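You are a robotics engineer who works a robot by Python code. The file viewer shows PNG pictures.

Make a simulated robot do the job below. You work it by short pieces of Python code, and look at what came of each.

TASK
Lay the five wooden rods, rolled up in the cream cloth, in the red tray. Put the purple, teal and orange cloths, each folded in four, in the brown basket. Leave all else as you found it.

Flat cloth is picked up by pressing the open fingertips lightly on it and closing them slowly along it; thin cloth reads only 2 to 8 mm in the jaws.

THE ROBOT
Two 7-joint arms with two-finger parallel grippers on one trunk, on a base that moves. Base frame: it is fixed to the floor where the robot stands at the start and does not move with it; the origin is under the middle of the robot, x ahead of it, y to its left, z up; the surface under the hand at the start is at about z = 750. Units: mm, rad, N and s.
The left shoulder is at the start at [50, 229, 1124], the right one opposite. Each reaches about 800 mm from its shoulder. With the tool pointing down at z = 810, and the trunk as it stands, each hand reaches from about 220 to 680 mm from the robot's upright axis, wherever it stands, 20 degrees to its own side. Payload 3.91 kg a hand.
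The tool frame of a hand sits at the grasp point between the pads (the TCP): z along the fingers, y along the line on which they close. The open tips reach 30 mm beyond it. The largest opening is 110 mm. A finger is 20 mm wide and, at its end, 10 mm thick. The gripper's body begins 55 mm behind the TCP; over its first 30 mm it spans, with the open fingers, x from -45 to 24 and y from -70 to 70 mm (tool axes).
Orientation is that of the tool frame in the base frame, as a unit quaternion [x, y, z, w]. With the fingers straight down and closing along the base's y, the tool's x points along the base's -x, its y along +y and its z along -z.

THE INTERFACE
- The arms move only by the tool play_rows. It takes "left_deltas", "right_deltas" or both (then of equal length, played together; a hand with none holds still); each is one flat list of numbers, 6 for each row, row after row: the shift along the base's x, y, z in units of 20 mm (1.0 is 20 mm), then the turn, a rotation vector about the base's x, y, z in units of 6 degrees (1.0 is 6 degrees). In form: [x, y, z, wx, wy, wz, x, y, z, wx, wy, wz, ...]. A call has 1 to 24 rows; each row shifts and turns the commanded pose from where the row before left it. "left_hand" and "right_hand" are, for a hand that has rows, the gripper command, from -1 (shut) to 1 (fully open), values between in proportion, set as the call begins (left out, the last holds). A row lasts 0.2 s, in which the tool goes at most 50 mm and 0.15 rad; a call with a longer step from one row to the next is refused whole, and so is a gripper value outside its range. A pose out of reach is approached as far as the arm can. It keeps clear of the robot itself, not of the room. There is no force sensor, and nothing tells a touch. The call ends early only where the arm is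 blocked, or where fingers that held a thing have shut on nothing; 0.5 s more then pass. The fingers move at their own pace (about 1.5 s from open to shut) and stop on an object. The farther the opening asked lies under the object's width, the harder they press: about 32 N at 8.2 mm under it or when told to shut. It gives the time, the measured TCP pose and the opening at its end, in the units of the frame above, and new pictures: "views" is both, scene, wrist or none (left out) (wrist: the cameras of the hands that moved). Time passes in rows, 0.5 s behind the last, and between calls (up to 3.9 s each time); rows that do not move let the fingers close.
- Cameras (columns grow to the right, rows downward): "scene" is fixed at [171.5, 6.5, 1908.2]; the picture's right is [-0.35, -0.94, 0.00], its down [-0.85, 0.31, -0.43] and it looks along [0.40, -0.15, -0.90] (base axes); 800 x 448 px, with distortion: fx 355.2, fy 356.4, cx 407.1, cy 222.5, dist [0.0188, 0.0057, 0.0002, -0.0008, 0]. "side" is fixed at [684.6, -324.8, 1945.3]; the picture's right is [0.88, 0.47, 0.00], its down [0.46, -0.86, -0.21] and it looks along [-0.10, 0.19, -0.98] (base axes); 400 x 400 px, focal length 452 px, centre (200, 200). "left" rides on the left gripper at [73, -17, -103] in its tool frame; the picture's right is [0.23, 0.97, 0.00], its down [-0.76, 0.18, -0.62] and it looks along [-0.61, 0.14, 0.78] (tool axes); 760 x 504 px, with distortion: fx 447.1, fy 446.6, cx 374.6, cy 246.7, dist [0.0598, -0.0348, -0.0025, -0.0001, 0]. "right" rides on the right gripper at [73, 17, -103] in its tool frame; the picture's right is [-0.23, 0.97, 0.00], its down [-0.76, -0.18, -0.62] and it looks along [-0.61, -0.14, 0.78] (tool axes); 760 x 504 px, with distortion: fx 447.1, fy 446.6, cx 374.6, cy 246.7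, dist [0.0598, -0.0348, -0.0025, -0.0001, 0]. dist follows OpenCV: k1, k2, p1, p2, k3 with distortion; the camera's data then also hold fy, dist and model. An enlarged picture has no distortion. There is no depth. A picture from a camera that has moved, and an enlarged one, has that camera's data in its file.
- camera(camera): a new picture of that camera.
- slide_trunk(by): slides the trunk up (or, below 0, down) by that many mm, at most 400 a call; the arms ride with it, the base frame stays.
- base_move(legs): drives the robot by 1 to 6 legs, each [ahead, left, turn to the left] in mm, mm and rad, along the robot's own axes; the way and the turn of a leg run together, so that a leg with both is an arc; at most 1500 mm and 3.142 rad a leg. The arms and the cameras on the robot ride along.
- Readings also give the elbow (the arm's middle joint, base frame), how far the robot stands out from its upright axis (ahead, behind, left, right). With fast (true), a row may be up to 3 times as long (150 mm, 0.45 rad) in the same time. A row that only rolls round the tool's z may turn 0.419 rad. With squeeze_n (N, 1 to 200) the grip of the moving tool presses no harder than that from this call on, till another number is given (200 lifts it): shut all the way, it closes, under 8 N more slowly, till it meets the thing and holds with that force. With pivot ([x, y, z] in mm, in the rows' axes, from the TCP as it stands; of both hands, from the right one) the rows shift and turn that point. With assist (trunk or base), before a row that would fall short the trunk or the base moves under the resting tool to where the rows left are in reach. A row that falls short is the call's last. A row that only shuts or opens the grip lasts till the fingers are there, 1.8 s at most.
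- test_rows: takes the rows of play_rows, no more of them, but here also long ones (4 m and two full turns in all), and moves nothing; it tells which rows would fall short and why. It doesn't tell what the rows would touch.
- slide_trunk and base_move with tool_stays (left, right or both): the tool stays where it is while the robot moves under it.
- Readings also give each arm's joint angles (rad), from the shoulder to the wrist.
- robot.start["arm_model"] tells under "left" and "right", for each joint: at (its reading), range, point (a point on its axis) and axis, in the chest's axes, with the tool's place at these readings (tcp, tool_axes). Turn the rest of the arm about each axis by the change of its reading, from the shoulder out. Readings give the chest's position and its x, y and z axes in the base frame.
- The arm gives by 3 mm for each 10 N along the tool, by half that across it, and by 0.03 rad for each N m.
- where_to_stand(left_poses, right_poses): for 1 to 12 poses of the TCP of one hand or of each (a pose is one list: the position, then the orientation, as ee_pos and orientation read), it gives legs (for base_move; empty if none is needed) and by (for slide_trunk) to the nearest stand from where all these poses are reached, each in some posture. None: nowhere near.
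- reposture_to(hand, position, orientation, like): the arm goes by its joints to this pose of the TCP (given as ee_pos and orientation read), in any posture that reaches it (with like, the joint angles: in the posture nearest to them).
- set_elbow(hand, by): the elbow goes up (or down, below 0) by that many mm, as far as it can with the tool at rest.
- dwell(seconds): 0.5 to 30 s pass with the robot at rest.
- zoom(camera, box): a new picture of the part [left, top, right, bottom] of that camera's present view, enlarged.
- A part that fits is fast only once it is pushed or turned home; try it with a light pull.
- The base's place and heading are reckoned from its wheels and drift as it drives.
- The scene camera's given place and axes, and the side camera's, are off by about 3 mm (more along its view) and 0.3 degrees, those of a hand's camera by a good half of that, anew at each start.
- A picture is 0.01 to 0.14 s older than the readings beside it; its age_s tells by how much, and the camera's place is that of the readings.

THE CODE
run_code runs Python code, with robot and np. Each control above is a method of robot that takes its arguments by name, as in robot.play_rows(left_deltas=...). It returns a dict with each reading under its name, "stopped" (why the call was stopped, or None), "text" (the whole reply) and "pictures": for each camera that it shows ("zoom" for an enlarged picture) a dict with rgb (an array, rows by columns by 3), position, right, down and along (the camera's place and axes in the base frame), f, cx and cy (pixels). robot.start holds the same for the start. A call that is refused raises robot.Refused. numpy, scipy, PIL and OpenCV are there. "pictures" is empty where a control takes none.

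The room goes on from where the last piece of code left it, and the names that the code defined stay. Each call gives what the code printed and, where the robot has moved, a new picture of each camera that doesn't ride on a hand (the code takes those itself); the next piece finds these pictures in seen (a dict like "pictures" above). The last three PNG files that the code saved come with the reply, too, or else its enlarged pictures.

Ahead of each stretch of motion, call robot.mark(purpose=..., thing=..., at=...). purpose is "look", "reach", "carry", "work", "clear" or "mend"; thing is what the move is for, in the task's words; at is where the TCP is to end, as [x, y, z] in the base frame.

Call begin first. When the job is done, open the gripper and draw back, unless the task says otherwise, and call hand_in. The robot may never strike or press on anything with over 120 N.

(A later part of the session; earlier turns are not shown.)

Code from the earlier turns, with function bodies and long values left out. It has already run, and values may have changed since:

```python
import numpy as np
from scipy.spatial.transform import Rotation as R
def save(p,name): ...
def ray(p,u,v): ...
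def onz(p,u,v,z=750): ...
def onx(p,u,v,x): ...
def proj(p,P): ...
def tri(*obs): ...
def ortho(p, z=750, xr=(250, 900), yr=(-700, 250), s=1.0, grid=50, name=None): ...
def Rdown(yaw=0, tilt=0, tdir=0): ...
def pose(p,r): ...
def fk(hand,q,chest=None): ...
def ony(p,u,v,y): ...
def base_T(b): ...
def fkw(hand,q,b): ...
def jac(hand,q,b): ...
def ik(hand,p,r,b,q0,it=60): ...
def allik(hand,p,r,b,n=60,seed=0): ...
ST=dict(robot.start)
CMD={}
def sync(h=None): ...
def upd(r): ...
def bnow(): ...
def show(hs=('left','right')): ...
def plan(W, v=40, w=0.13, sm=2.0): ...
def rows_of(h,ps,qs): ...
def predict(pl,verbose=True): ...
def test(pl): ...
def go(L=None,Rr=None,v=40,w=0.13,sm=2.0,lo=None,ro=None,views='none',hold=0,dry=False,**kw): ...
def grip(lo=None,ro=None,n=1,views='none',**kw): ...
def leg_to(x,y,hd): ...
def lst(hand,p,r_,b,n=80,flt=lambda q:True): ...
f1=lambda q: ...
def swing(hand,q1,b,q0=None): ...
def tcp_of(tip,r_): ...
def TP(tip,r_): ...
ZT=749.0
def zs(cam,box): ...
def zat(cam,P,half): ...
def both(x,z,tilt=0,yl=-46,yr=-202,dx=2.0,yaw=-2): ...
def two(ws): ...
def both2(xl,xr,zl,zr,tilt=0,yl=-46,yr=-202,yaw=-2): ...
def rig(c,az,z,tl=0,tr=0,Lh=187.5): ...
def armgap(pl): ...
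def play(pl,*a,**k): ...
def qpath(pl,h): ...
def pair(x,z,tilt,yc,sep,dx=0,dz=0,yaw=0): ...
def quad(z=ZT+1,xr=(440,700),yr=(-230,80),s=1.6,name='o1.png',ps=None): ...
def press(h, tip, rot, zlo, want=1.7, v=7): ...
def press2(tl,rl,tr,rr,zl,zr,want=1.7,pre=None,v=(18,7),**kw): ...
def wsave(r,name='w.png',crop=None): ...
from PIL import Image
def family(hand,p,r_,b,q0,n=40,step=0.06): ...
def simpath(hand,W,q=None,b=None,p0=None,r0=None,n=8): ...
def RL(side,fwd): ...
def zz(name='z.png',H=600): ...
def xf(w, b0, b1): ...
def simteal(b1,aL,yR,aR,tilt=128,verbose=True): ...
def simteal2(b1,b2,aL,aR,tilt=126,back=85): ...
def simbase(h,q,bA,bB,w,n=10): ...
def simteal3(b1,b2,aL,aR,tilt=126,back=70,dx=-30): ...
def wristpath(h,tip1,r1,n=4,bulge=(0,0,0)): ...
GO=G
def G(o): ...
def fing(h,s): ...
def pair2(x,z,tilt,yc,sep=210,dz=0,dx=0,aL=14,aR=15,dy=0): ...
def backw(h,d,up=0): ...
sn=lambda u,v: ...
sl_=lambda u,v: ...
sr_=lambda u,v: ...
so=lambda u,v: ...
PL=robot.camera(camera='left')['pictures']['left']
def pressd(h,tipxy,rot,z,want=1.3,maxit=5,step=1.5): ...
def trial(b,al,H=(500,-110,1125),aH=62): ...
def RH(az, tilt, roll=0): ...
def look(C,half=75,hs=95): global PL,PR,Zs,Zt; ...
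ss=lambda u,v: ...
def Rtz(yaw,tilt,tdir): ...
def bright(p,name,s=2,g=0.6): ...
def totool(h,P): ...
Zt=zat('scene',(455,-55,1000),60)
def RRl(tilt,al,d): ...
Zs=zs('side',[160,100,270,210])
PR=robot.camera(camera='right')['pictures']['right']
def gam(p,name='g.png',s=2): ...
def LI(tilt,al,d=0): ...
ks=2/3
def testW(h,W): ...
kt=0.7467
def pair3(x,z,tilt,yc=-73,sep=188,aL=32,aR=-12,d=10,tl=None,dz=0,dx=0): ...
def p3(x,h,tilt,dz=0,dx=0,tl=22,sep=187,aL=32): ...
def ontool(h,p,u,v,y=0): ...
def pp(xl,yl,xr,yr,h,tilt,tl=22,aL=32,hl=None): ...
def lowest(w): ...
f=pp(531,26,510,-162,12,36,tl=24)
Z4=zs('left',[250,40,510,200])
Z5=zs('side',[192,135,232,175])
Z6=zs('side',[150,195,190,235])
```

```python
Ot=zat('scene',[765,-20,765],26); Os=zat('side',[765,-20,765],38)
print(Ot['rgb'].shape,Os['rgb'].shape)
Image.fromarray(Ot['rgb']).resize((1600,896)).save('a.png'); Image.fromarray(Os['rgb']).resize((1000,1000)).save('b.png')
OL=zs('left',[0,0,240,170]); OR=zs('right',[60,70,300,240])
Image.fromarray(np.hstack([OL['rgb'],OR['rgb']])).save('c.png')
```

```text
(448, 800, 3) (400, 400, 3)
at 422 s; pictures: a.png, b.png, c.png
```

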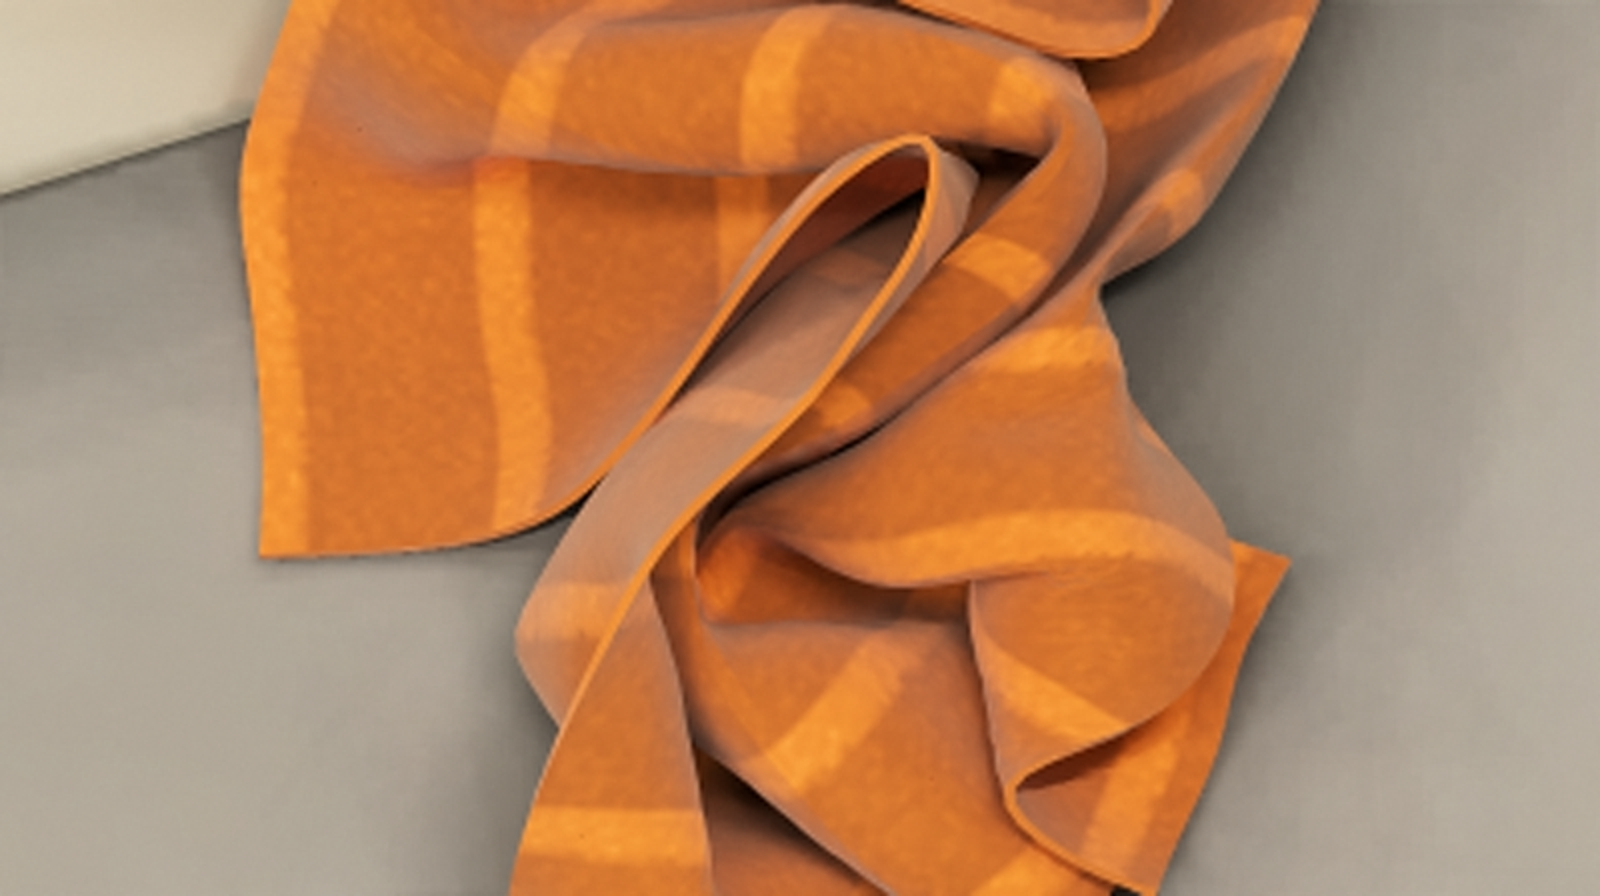

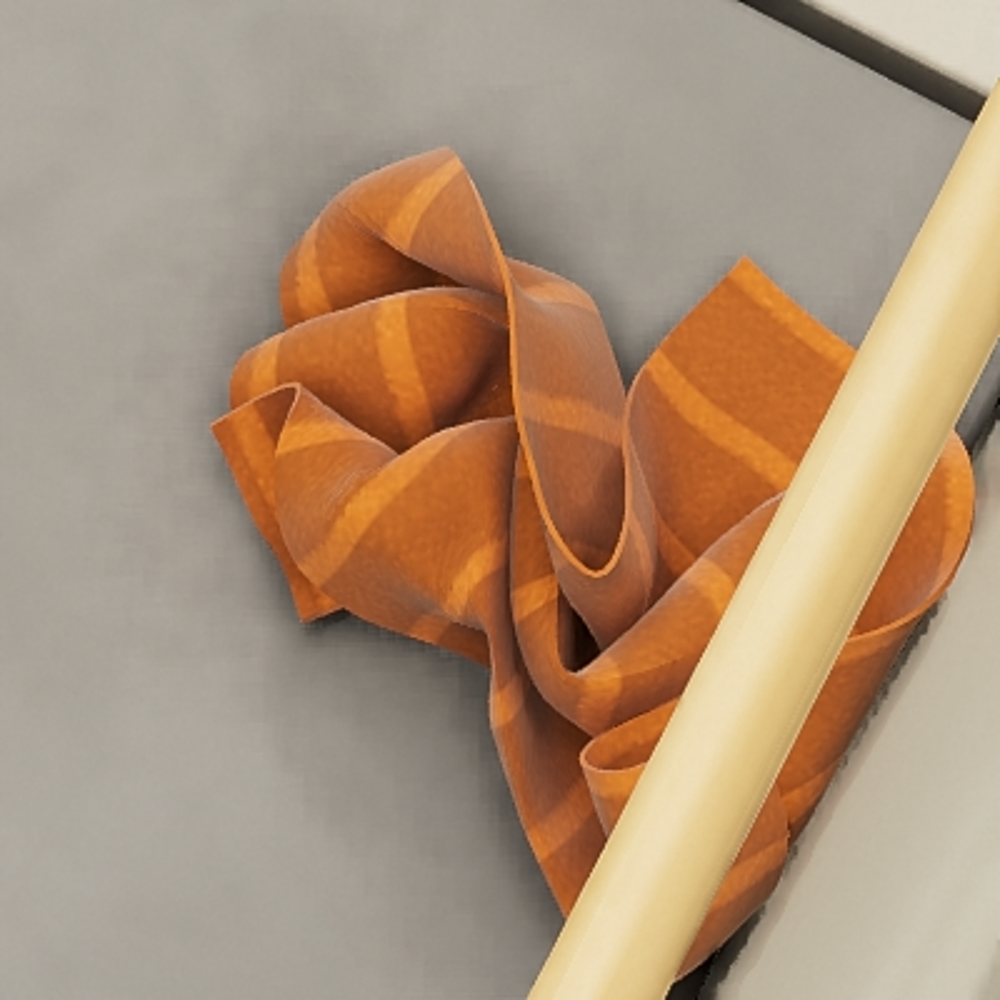

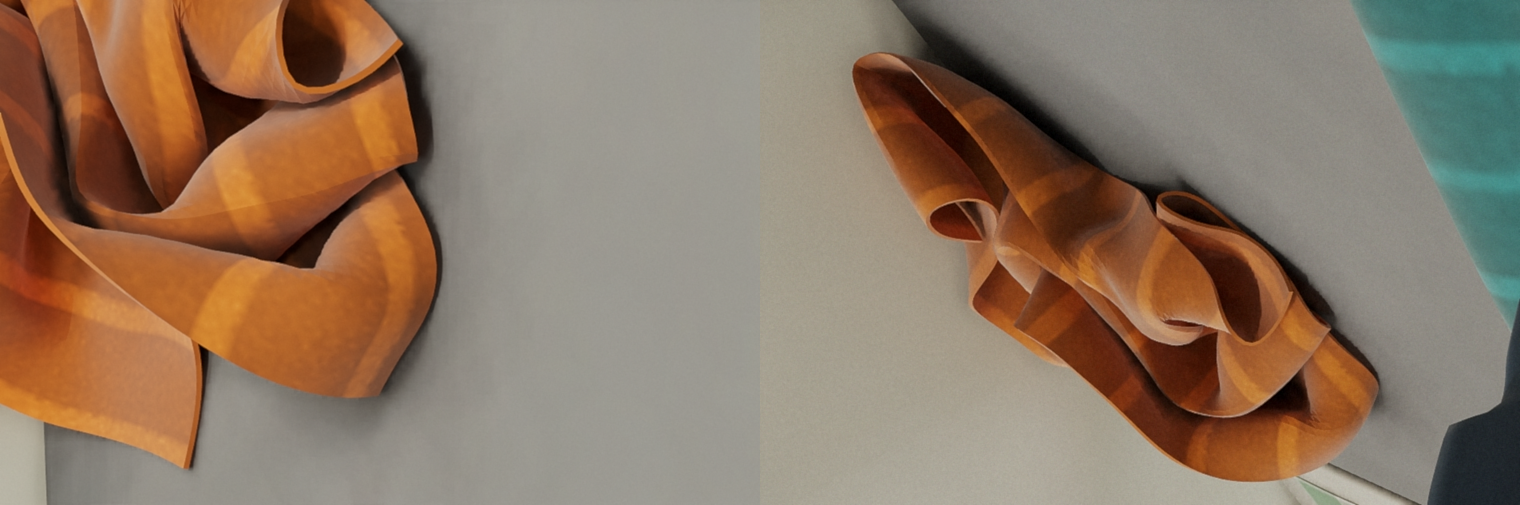

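```python
Ot2=zat('scene',[725,-5,765],18); Os2=zat('side',[725,-5,765],24)
Image.fromarray(Ot2['rgb']).resize((1600,896)).save('a.png'); Image.fromarray(Os2['rgb']).resize((1000,1000)).save('b.png')
print('C1',tri((OL,188,468),(Ot,130,278)),tri((OL,188,468),(Os,745/2.5,257/2.5)))
print('C2',tri((OL,380,396),(Os,450/2.5,148/2.5)))
print('C3',tri((OL,402,42),(OR,533,292)),tri((OL,402,42),(Os,212/2.5,428/2.5)),tri((OR,533,292),(Os,212/2.5,428/2.5)))
```

```text
C1 (array([786.7,  46.7, 744.1]), [0.9, 0.9]) (array([785.,  51., 747.]), [3.5, 3.5])
C2 (array([719.2,  38.4, 750.2]), [7.2, 7.2])
C3 (array([703. , -38.5, 752.6]), [0.1, 0.1]) (array([703.1, -35. , 754.6]), [3.4, 3.4]) (array([706.2, -33.1, 751.1]), [2.3, 2.3])
at 422 s; pictures: a.png, b.png
```

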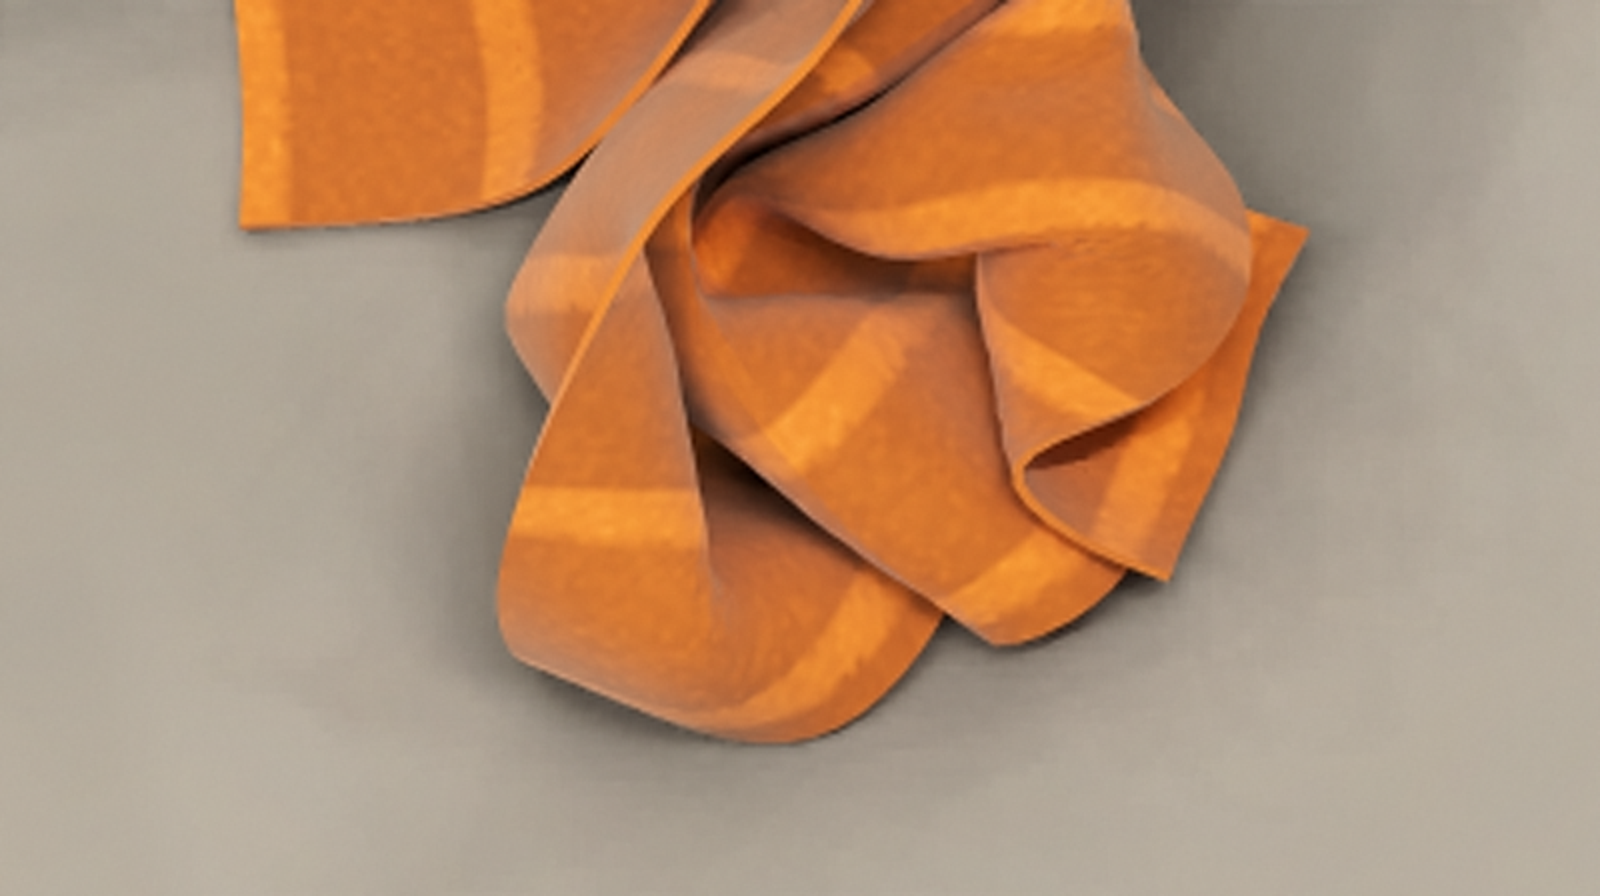

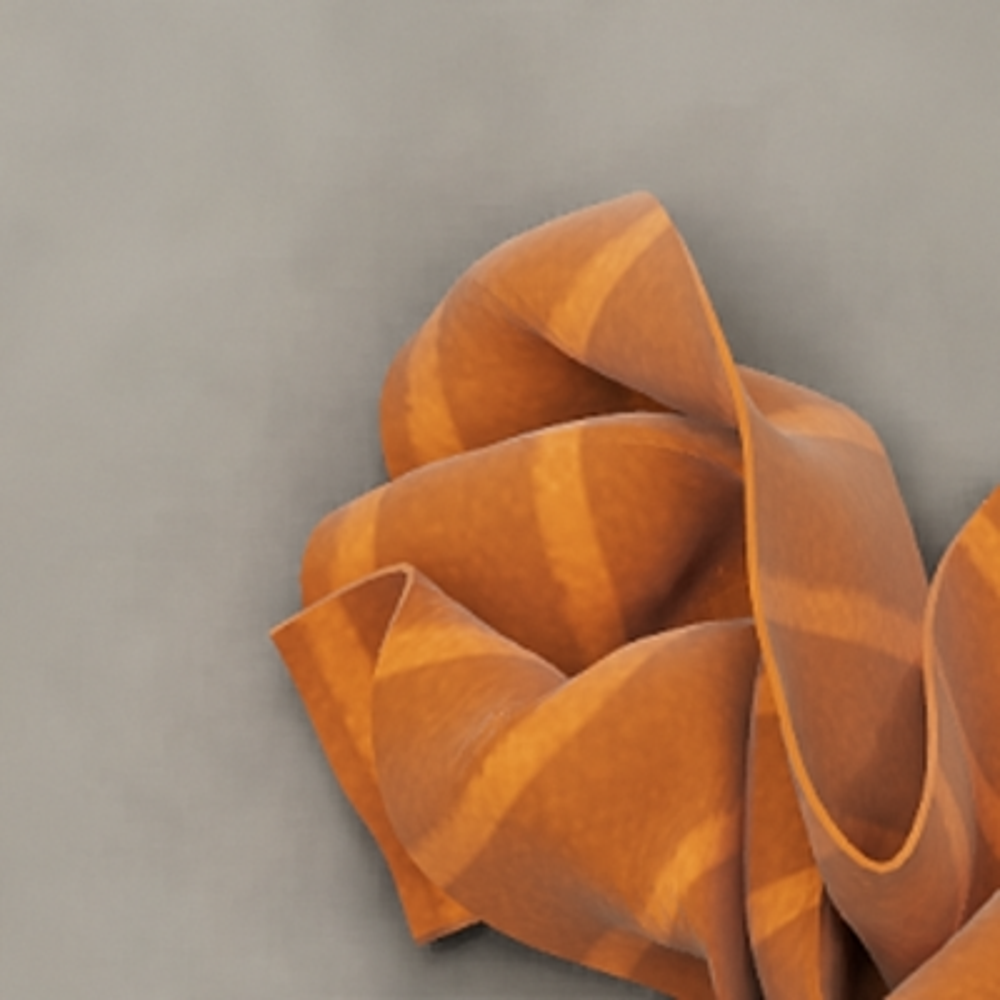

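```python
def T2(a,b): return tri((Ot2,a[0]/2,a[1]/2),(Os2,b[0]/2.5,b[1]/2.5))
for n,a,b,c in [('edge s38',(515,510),(665,215),(197,342)),('ridge s38',(700,520),(560,340),(245,258)),('edge s66',(612,285),(745,410),(62,228)),('edge s94',(795,90),(762,610),None),('hem stripe',(865,570),(440,465),(385,178)),('s66 base',(510,300),(865,430),None)]:
    print(n,T2(a,b), None if c is None else tri((Ot2,a[0]/2,a[1]/2),(OL,*c)))
print('C2',tri((Ot2,512/2,655/2),(OL,380,396)))
OLb=zs('left',[0,50,170,165]); gam(OLb,'a.png',1.6)
```

```text
edge s38 (array([721.6,  28.4, 789.6]), [3.6, 3.6]) (array([722.4,  26. , 783.3]), [0.4, 0.4])
ridge s38 (array([717.3,   9.9, 781.5]), [3.5, 3.5]) (array([718.1,   8.1, 776. ]), [1.1, 1.1])
edge s66 (array([741.9,  10.3, 792.4]), [2.8, 2.8]) (array([737.2,   7.9, 798. ]), [0.2, 0.2])
edge s94 (array([754.2, -14.5, 800.2]), [3.5, 3.5]) None
hem stripe (array([712.2,  -6.4, 765.3]), [2.3, 2.3]) (array([718. , -11.5, 746.6]), [3.3, 3.3])
s66 base (array([757.6,  22.1, 766.9]), [3.5, 3.5]) None
C2 (array([725.9,  31.2, 740.9]), [0.4, 0.4])
at 422 s; pictures: a.png
```

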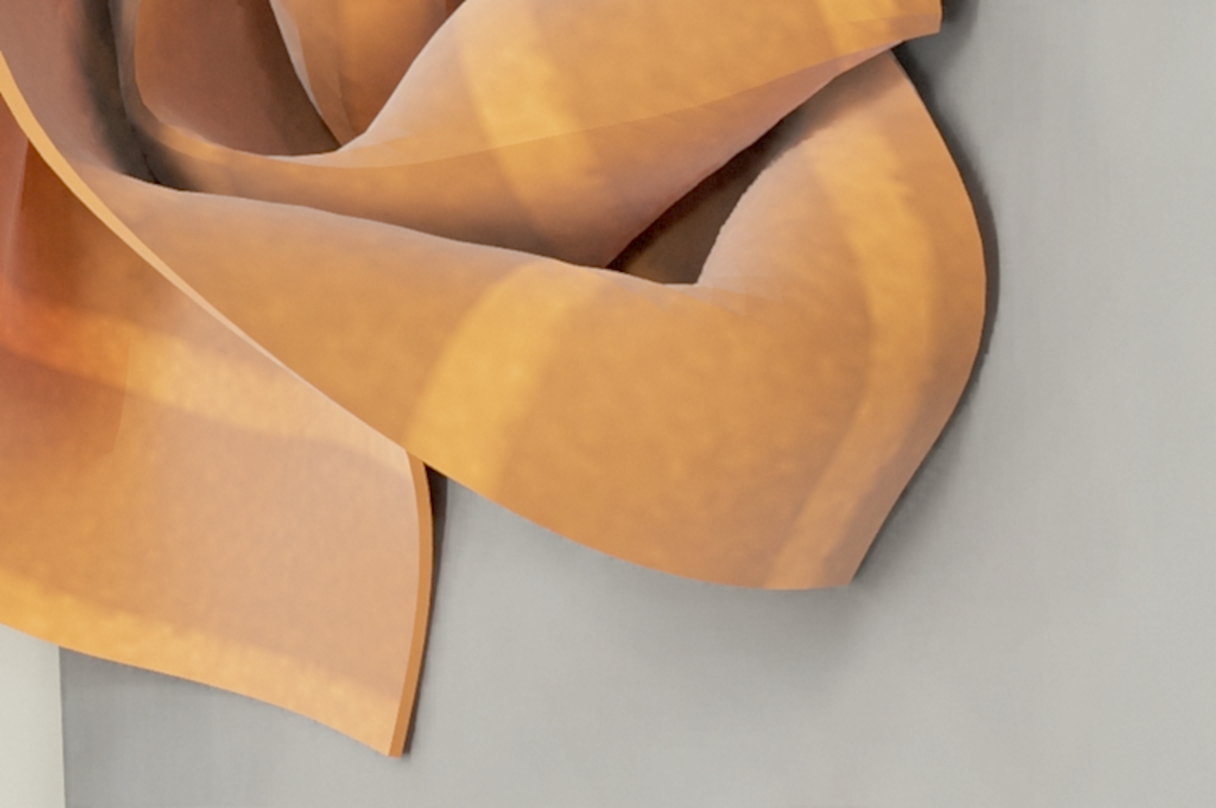

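```python
def LG(yaw,tilt,al): return R.from_euler('z',yaw,degrees=True)*GO(-90,tilt,al)
WL=[TP([540,62,850],RH(-35,30,0)*R.from_euler('z',-5,degrees=True)),TP([610,72,852],RH(-50,38,20)),TP([665,72,838],LG(15,14,45))]
for w in WL: print(w[1].as_matrix().T.round(2).tolist())
print(CMD['left'][1].as_matrix().T.round(2).tolist())
q=simpath('left',WL)
for y,t in [(15,14),(10,10),(20,5),(10,15),(5,20)]:
    print(y,t,LG(y,t,48).apply([0,1,0]).round(2)); simpath('left',[TP([717,11,772],LG(y,t,48))],q=q,p0=WL[-1][0],r0=WL[-1][1])
for x,t in [(542,0),(536,0),(538,4)]:
    W=[TP([505,-125,812],RH(-2,20,-45)),TP([x,-77,773],Rdown(-3.3,t,-3.3)),TP([x,-77,748.5],Rdown(-3.3,t,-3.3))]
    simpath('right',W); testW('right',W)
```

```text
[[-0.76, 0.42, -0.5], [0.51, 0.86, -0.04], [0.41, -0.29, -0.87]]
[[-0.21, 0.79, -0.58], [0.89, 0.4, 0.21], [0.4, -0.47, -0.79]]
[[-0.02, 0.73, -0.69], [0.94, 0.25, 0.24], [0.35, -0.64, -0.69]]
[[-0.37, -0.84, 0.41], [-0.86, 0.15, -0.48], [0.34, -0.53, -0.77]]
  tip [540.  62. 850.] q [ 1.9   0.83 -2.27  1.91  1.17 -0.7   1.03] elb [ 347.  370. 1181.] err 0.0
  tip [610.  72. 852.] q [ 1.85  0.84 -2.3   1.62  1.68 -0.4  -0.24] elb [ 348.  373. 1169.] err 0.0
  tip [665.  72. 838.] q [ 1.45  0.84 -1.81  1.24  2.21 -0.54 -1.17] elb [ 352.  369. 1089.] err 0.0
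15 14 [0.94 0.25 0.24]
  tip [717.  11. 772.] q [ 1.21  0.44 -1.58  0.59  2.39 -0.67 -1.55] elb [ 376.  256. 1020.] err 0.0
10 10 [0.97 0.17 0.17]
  tip [717.  11. 772.] q [ 1.22  0.19 -1.48  0.05  2.46 -1.02 -1.79] elb [ 378.  204. 1018.] err 0.015
20 5 [0.94 0.34 0.09]
  tip [717.  11. 772.] q [ 1.23  0.39 -1.6   0.48  2.44 -0.76 -1.42] elb [ 378.  240. 1022.] err 0.0
10 15 [0.95 0.17 0.26]
  tip [717.  11. 772.] q [ 1.21  0.37 -1.52  0.42  2.43 -0.81 -1.72] elb [ 377.  234. 1017.] err 0.0
5 20 [0.94 0.08 0.34]
  tip [717.  11. 772.] q [ 1.19  0.35 -1.47  0.36  2.43 -0.85 -1.89] elb [ 376.  226. 1013.] err 0.0
  tip [ 505. -125.  812.] q [ 0.94  0.12 -1.02  1.44  0.61 -1.61 -0.02] elb [ 209. -314.  947.] err 0.0
  tip [542. -77. 773.] q [ 1.2  -0.39 -0.81  0.34  0.62 -1.5   0.42] elb [ 259. -171. 1031.] err 0.0
  tip [542. -77. 748.] q [ 1.28 -0.4  -1.57  0.2   1.4  -1.33  0.42] elb [ 260. -162. 1042.] err 0.008
right hand would fall short: row 3 (row 3: joint 2 at its end (1 is at the shoulder); short by 9.0 mm and 0.0 rad; the last pose is in reach with the trunk moved by -50.0 mm; with assist the robot looks for a place from which the rows are in reach)
  tip [ 505. -125.  812.] q [ 0.94  0.12 -1.02  1.44  0.61 -1.61 -0.02] elb [ 209. -314.  947.] err 0.0
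  tip [536. -77. 773.] q [ 1.14 -0.34 -0.82  0.47  0.61 -1.55  0.46] elb [ 255. -183. 1015.] err 0.0
  tip [536. -77. 748.] q [ 1.15 -0.38 -0.82  0.34  0.61 -1.46  0.42] elb [ 255. -171. 1019.] err 0.0
every row is in reach
  tip [ 505. -125.  812.] q [ 0.94  0.12 -1.02  1.44  0.61 -1.61 -0.02] elb [ 209. -314.  947.] err 0.0
  tip [538. -77. 773.] q [ 1.07 -0.28 -0.84  0.66  0.57 -1.57  0.51] elb [ 248. -199.  992.] err 0.0
  tip [538. -77. 748.] q [ 1.06 -0.3  -0.85  0.58  0.56 -1.49  0.49] elb [ 246. -192.  990.] err 0.0
every row is in reach
at 422 s; pictures: scene, side
```

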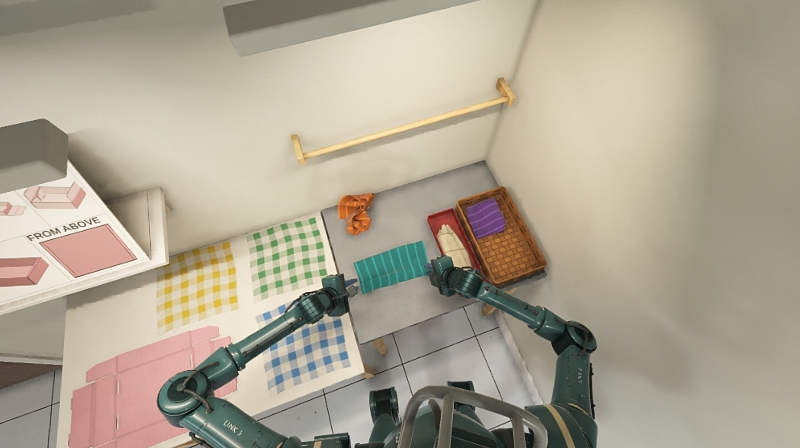

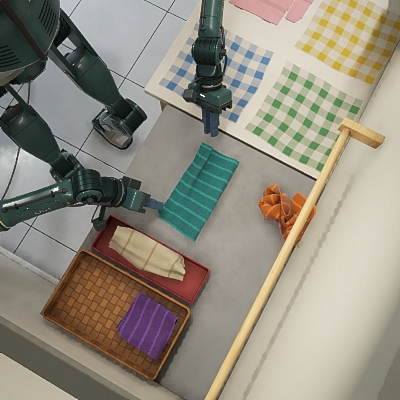

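```python
WL=[TP([545,62,850],RH(-35,30,-5)),TP([615,72,850],RH(-50,38,20)),TP([680,68,826],LG(16,12,45))]
WR=[TP([495,-140,818],RH(-2,26,-60)),TP([525,-95,805],RH(-3,10,-20)),TP([538,-79,774],Rdown(-3.3,3,-3.3))]
pl=go(L=WL,Rr=WR,dry=True,v=35,w=0.145); print(armgap(pl))
robot.mark(purpose='reach',thing='teal cloth',at=[538,-79,774])
r=play(pl,lo=26,ro=60); show()
look([545,-75,760],half=62,hs=85)
ortho(PR,754,(470,640),(-230,70),3,20,'o.png')
```

```text
pred left rows 23 q [ 1.4   0.77 -1.77  1.1   2.26 -0.59 -1.22] elbow [ 361.  351. 1077.] min y 351.0 max err 0.0
pred right rows 23 q [ 1.08 -0.29 -0.82  0.62  0.56 -1.57  0.5 ] elbow [ 250. -196.  997.] min y -430.0 max err 0.0
test: every row is in reach
[316. 312. 306. 300. 293. 287. 281. 274. 268. 262. 255. 249. 243. 238. 234. 230. 228. 226. 226. 228. 233. 238. 240.]
left [668.9  87.5 846.8] err [-1.   0.3  0.1] rot err [ 0.1  0.  -0.2] open 25.9 elbow [357.8, 353.2, 1068.1] q [ 1.35  0.78 -1.67  1.11  2.17 -0.62 -1.18]
right [536.7 -77.1 803.4] err [ 0.3  1.8 -0.6] rot err [-0.1 -0.1  0.1] open 60.4 elbow [250.1, -193.0, 998.1] q [ 1.08 -0.3  -0.81  0.61  0.55 -1.56  0.49]
t 427.9 base [-20.1, 9.5, -0.265] chest [-22.3, 5.9, 1122.8] stopped None
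scales [0.7466666666666667, 0.6666666666666666] split at 1071
at 428 s; pictures: scene, side, w.png, z.png, o.png
```

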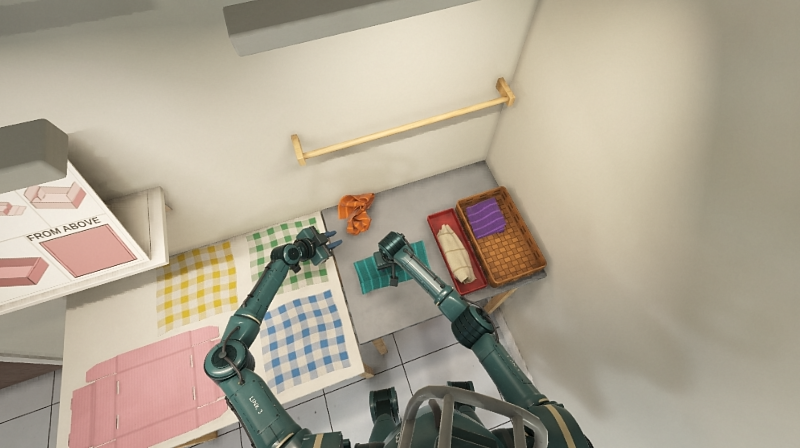

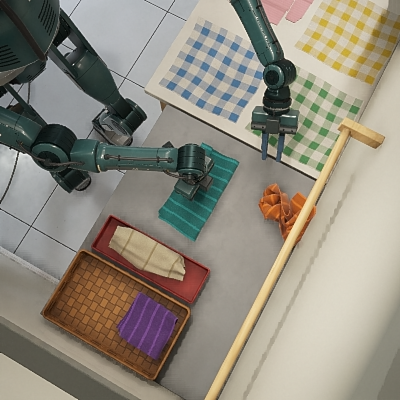

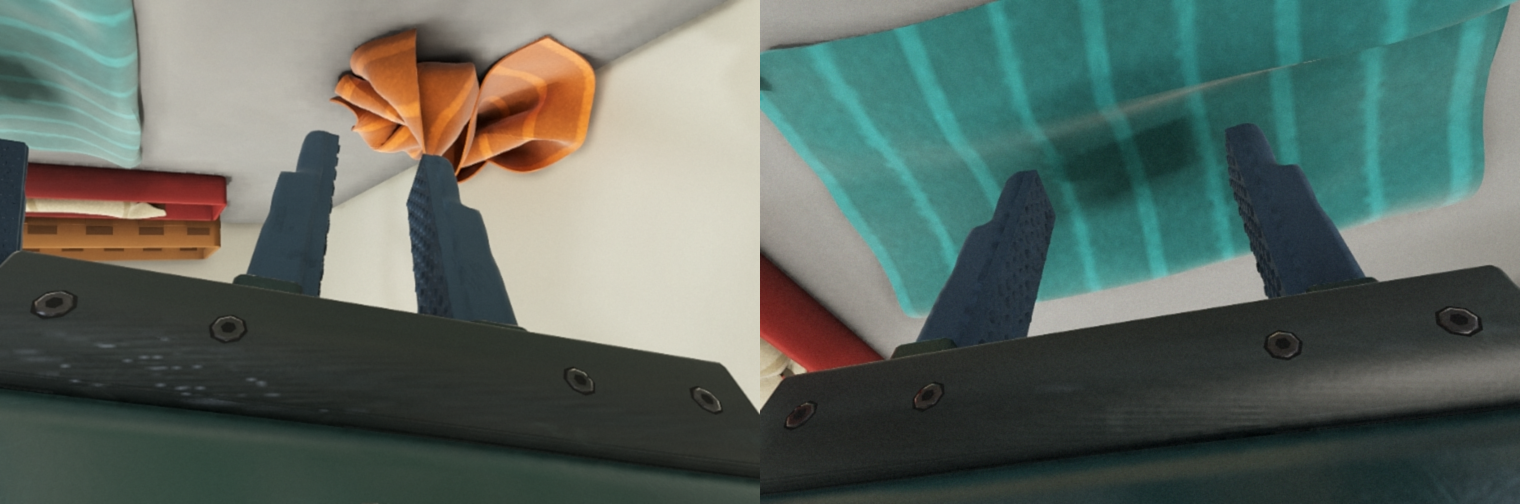

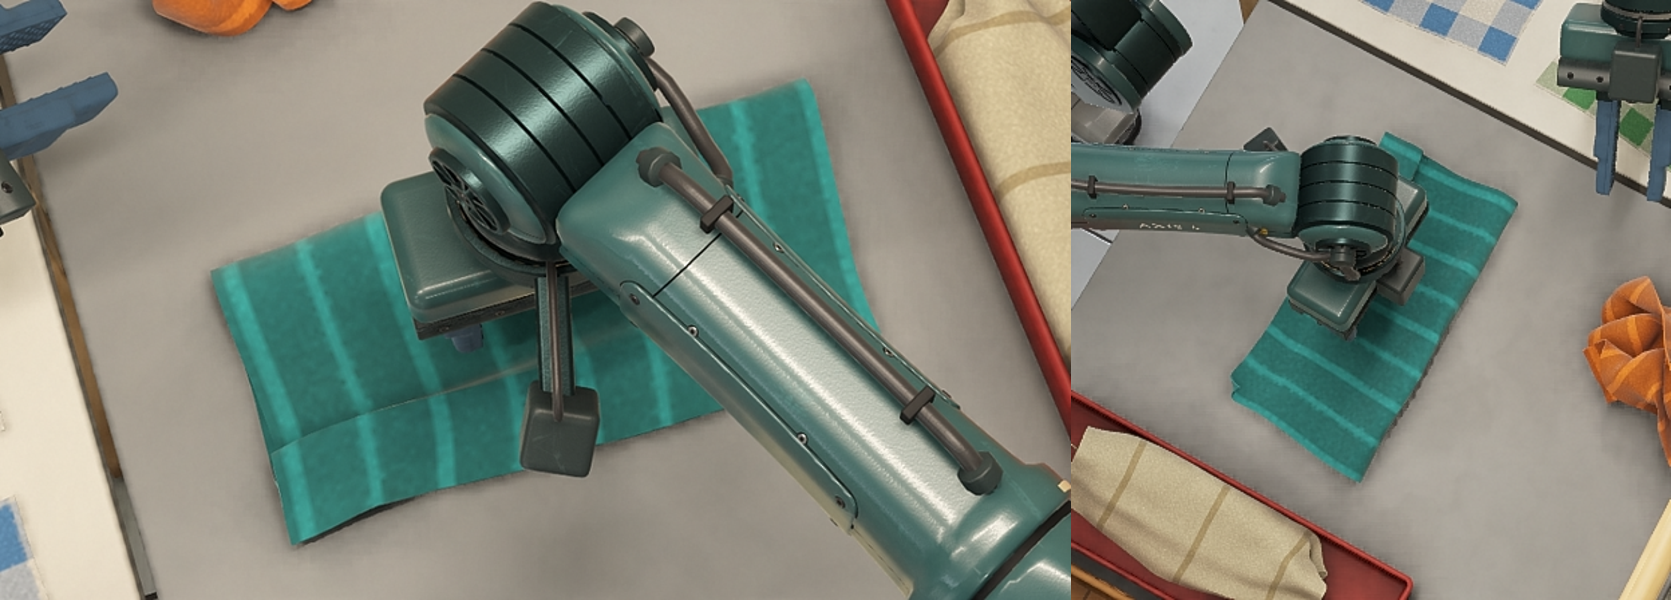

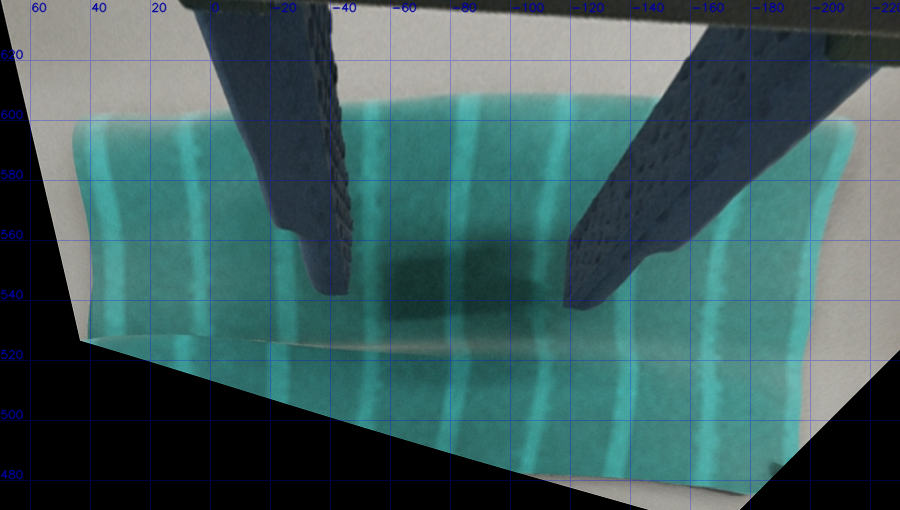

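```python
PL_o1=PL
rot=Rdown(-3.3,3,-3.3)
robot.mark(purpose='reach',thing='teal cloth',at=[539,-80,749])
r=go(Rr=[TP([539,-80,757],rot)],v=14,sm=1)
z=pressd('right',(539,-80),rot,750.0,want=2.0)
show()
r=grip(ro=0,squeeze_n=7.5); print(ST['right_opening'])
r=grip(ro=0,squeeze_n=28); show()
look([545,-75,760],half=62,hs=85)
```

```text
z cmd 750.0 give 1.2
z cmd 749.2 give 1.9
left [668.7  87.5 847. ] err [-1.2  0.3  0.3] rot err [ 0.1  0.  -0.2] open 25.9 elbow [357.8, 352.9, 1067.9] q [ 1.35  0.78 -1.67  1.11  2.17 -0.62 -1.18]
right [537.4 -77.6 780.2] err [-0.   2.3  1. ] rot err [-0.2 -0.2  0.2] open 59.5 elbow [248.0, -185.9, 997.0] q [ 1.08 -0.33 -0.81  0.52  0.53 -1.49  0.46]
t 430.5 base [-20.1, 9.5, -0.265] chest [-22.6, 6.0, 1122.9] stopped None
3.4
left [668.7  87.6 847. ] err [-1.2  0.4  0.3] rot err [ 0.  -0.  -0.1] open 25.9 elbow [358.0, 353.0, 1068.0] q [ 1.35  0.78 -1.67  1.11  2.17 -0.62 -1.18]
right [537.7 -77.9 780.1] err [0.3 2.  0.9] rot err [ 0.3 -0.2 -0. ] open 2.9 elbow [248.1, -186.1, 996.8] q [ 1.07 -0.32 -0.8   0.52  0.54 -1.48  0.46]
t 435.8 base [-20.1, 9.5, -0.265] chest [-22.6, 6.0, 1122.8] stopped None
scales [0.7466666666666667, 0.6666666666666666] split at 1071
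at 436 s; pictures: scene, side, w.png, z.png
```

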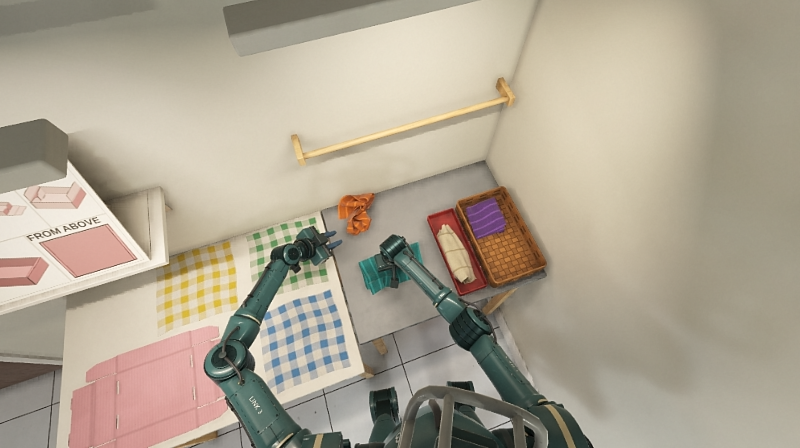

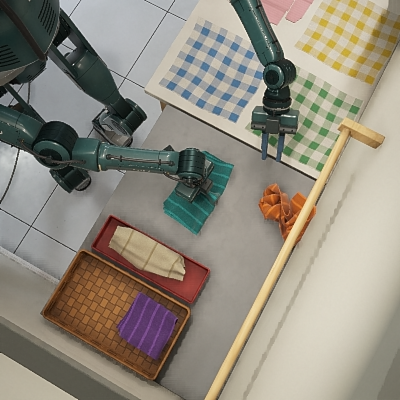

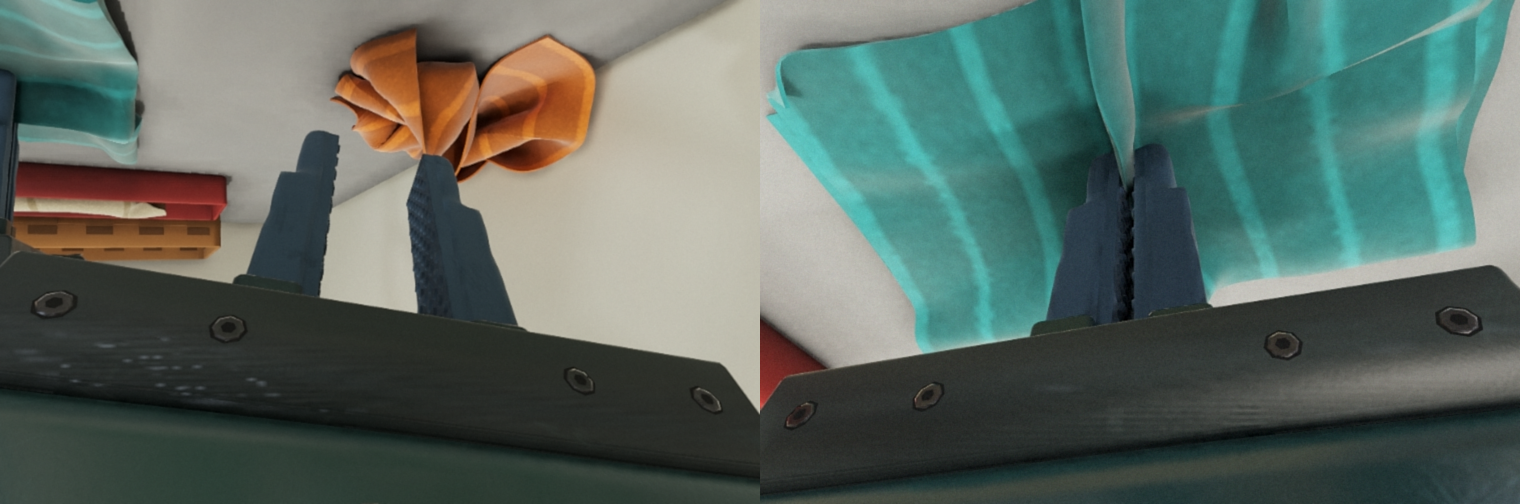

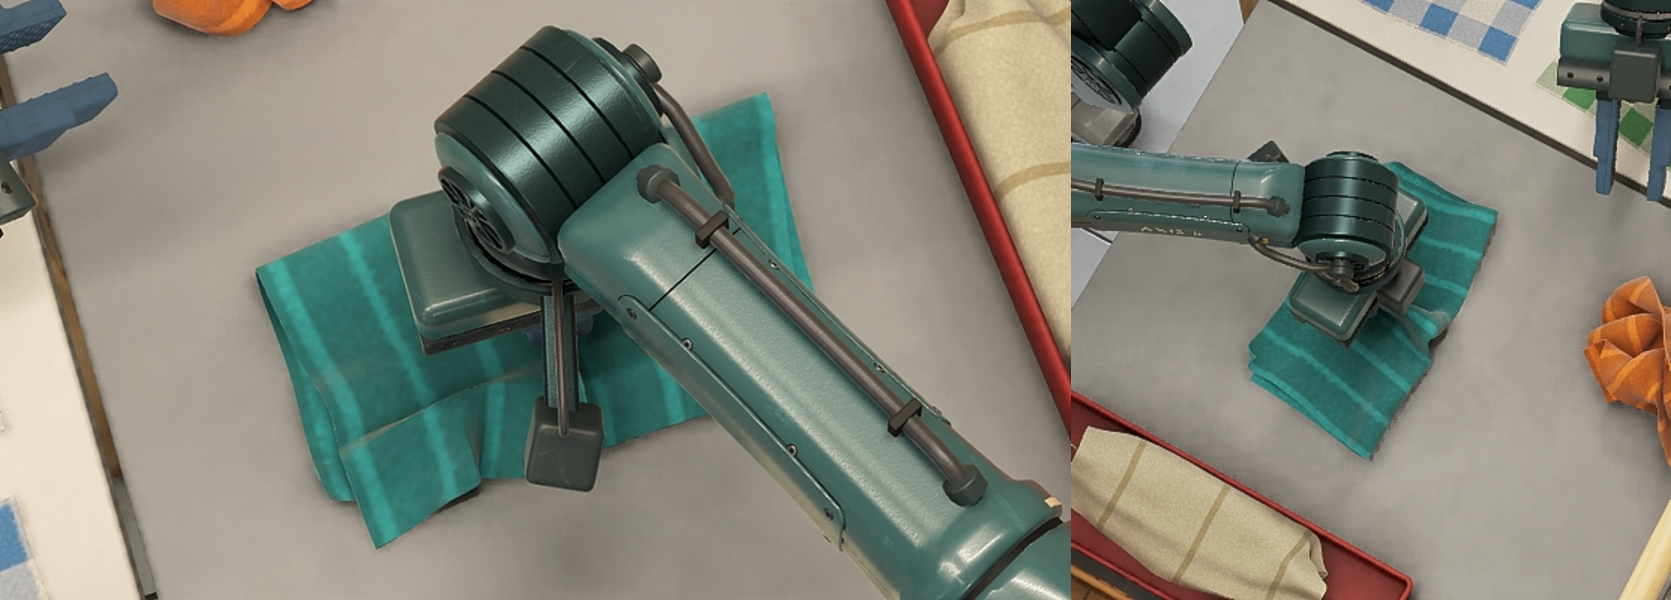

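```python
for n,uv in [('foldL',(256,270)),('botL',(330,500)),('botL2',(300,400)),('topL',(376,548)),('topL2',(315,385)),('foldR',(768,93)),('topR',(800,290)),('botR',(815,288))]: print(n,onz(Zt,uv[0]*kt,uv[1]*kt,755))
robot.mark(purpose='carry',thing='teal cloth',at=[535,-82,800])
r=go(Rr=[TP([535,-82,805],Rdown(-2.5,3,-3))],v=16,sm=1.5); show()
look([545,-75,780],half=62,hs=85)
```

```text
foldL [598.59  25.17 755.  ]
botL [500.17  25.53 755.  ]
botL2 [541.87  24.58 755.  ]
topL [476.42  14.7  755.  ]
topL2 [545.6   17.32 755.  ]
foldR [ 599.02 -191.99  755.  ]
topR [ 516.41 -173.81  755.  ]
botR [ 515.13 -179.66  755.  ]
left [668.9  87.5 846.8] err [-1.   0.3  0.1] rot err [ 0.1  0.  -0.2] open 25.9 elbow [358.0, 353.1, 1069.1] q [ 1.35  0.78 -1.67  1.11  2.17 -0.62 -1.18]
right [533.1 -80.1 834.3] err [-0.3  1.8 -0.7] rot err [ 0.2 -0.1  0.1] open 2.9 elbow [250.0, -204.1, 997.1] q [ 1.08 -0.27 -0.78  0.74  0.55 -1.67  0.5 ]
t 437.2 base [-20.1, 9.5, -0.265] chest [-22.3, 5.9, 1122.8] stopped None
scales [0.7466666666666667, 0.6666666666666666] split at 1071
at 437 s; pictures: scene, side, w.png, z.png
```

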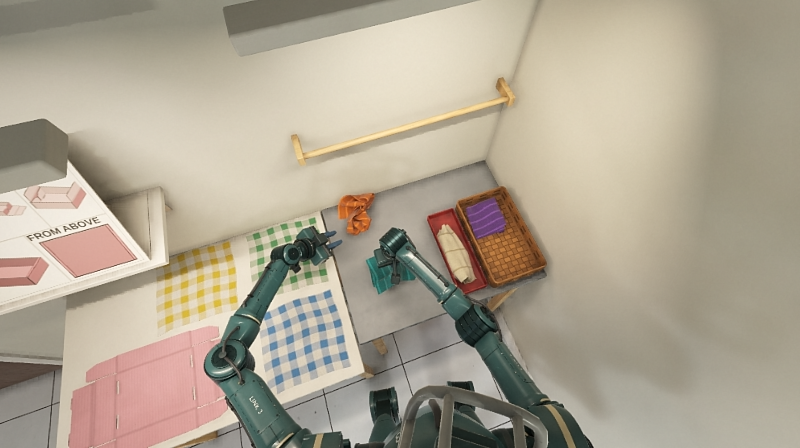

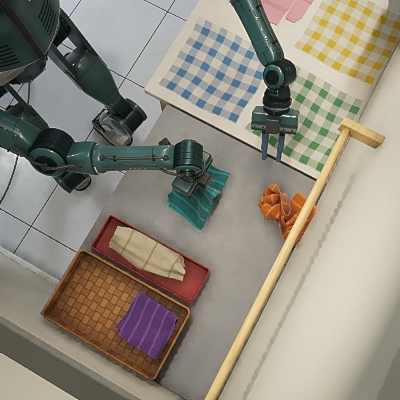

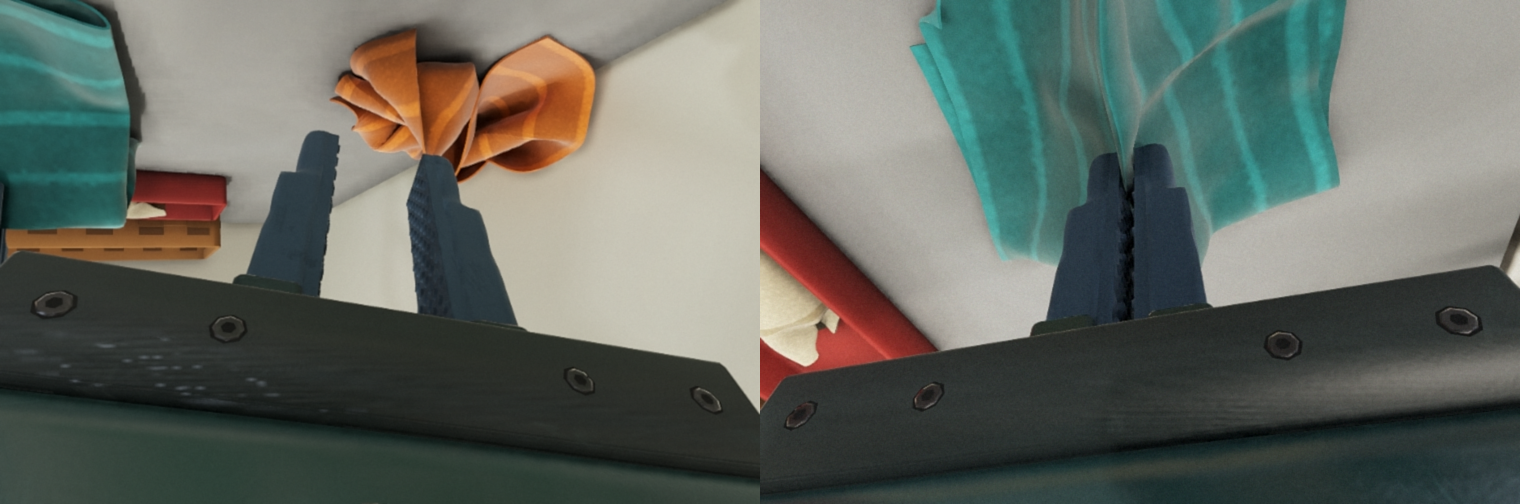

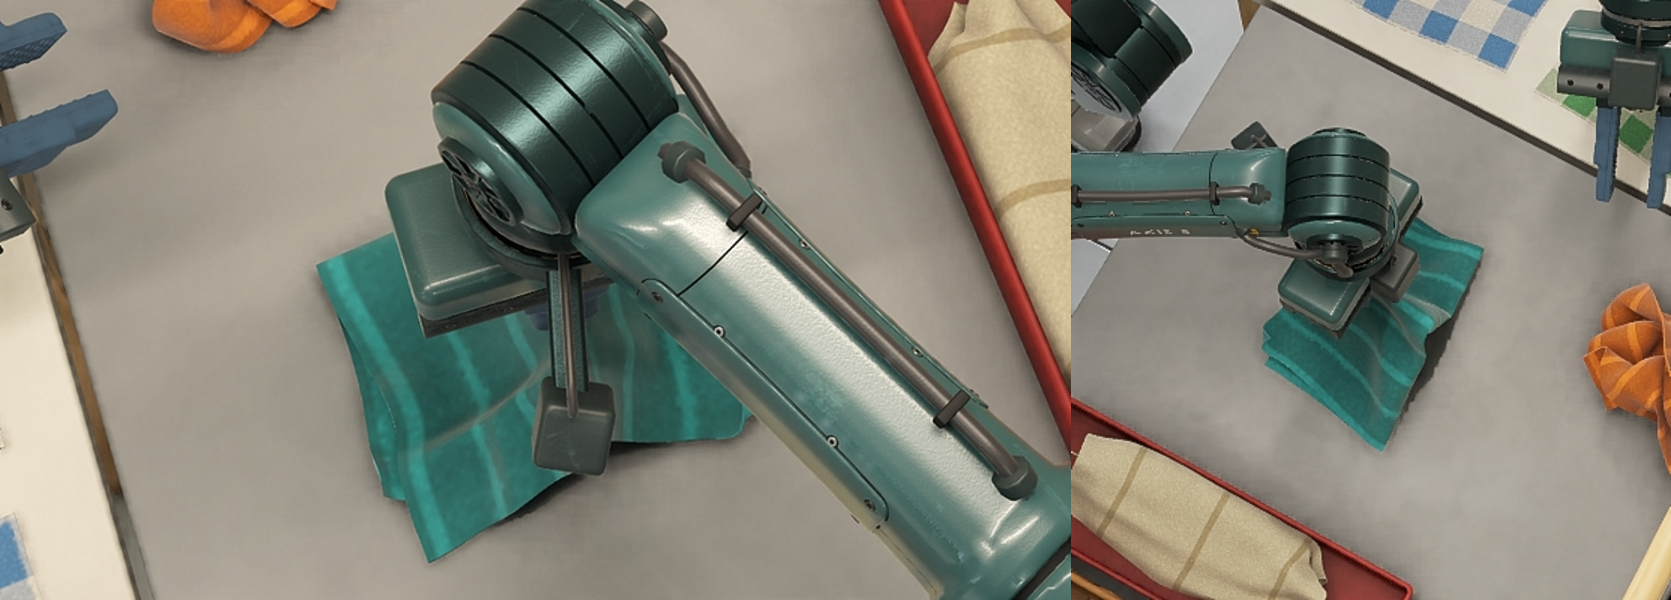

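```python
robot.mark(purpose='carry',thing='teal cloth',at=[505,-130,912])
r=go(Rr=[TP([528,-88,868],Rdown(-1.5,4,-2)),TP([505,-135,912],RL(6,4))],v=26,sm=1.5); show()
look([505,-135,830],half=50,hs=70)
Z4=zs('left',[0,30,240,260]); gam(Z4,'a.png',1.4)
```

```text
left [668.9  87.5 846.7] err [-1.   0.3 -0. ] rot err [ 0.1  0.  -0.2] open 25.9 elbow [358.0, 353.1, 1069.1] q [ 1.34  0.78 -1.67  1.11  2.17 -0.62 -1.18]
right [ 503.  -130.2  940.9] err [ 0.1  1.7 -0.9] rot err [ 0.  -0.3 -0.1] open 2.9 elbow [257.8, -271.1, 1022.1] q [ 1.2  -0.06 -0.89  1.14  0.75 -1.98  0.61]
t 439.1 base [-20.1, 9.5, -0.265] chest [-22.2, 6.0, 1122.9] stopped None
scales [0.7466666666666667, 0.6666666666666666] split at 1071
at 440 s; pictures: scene, side, w.png, z.png, a.png
```

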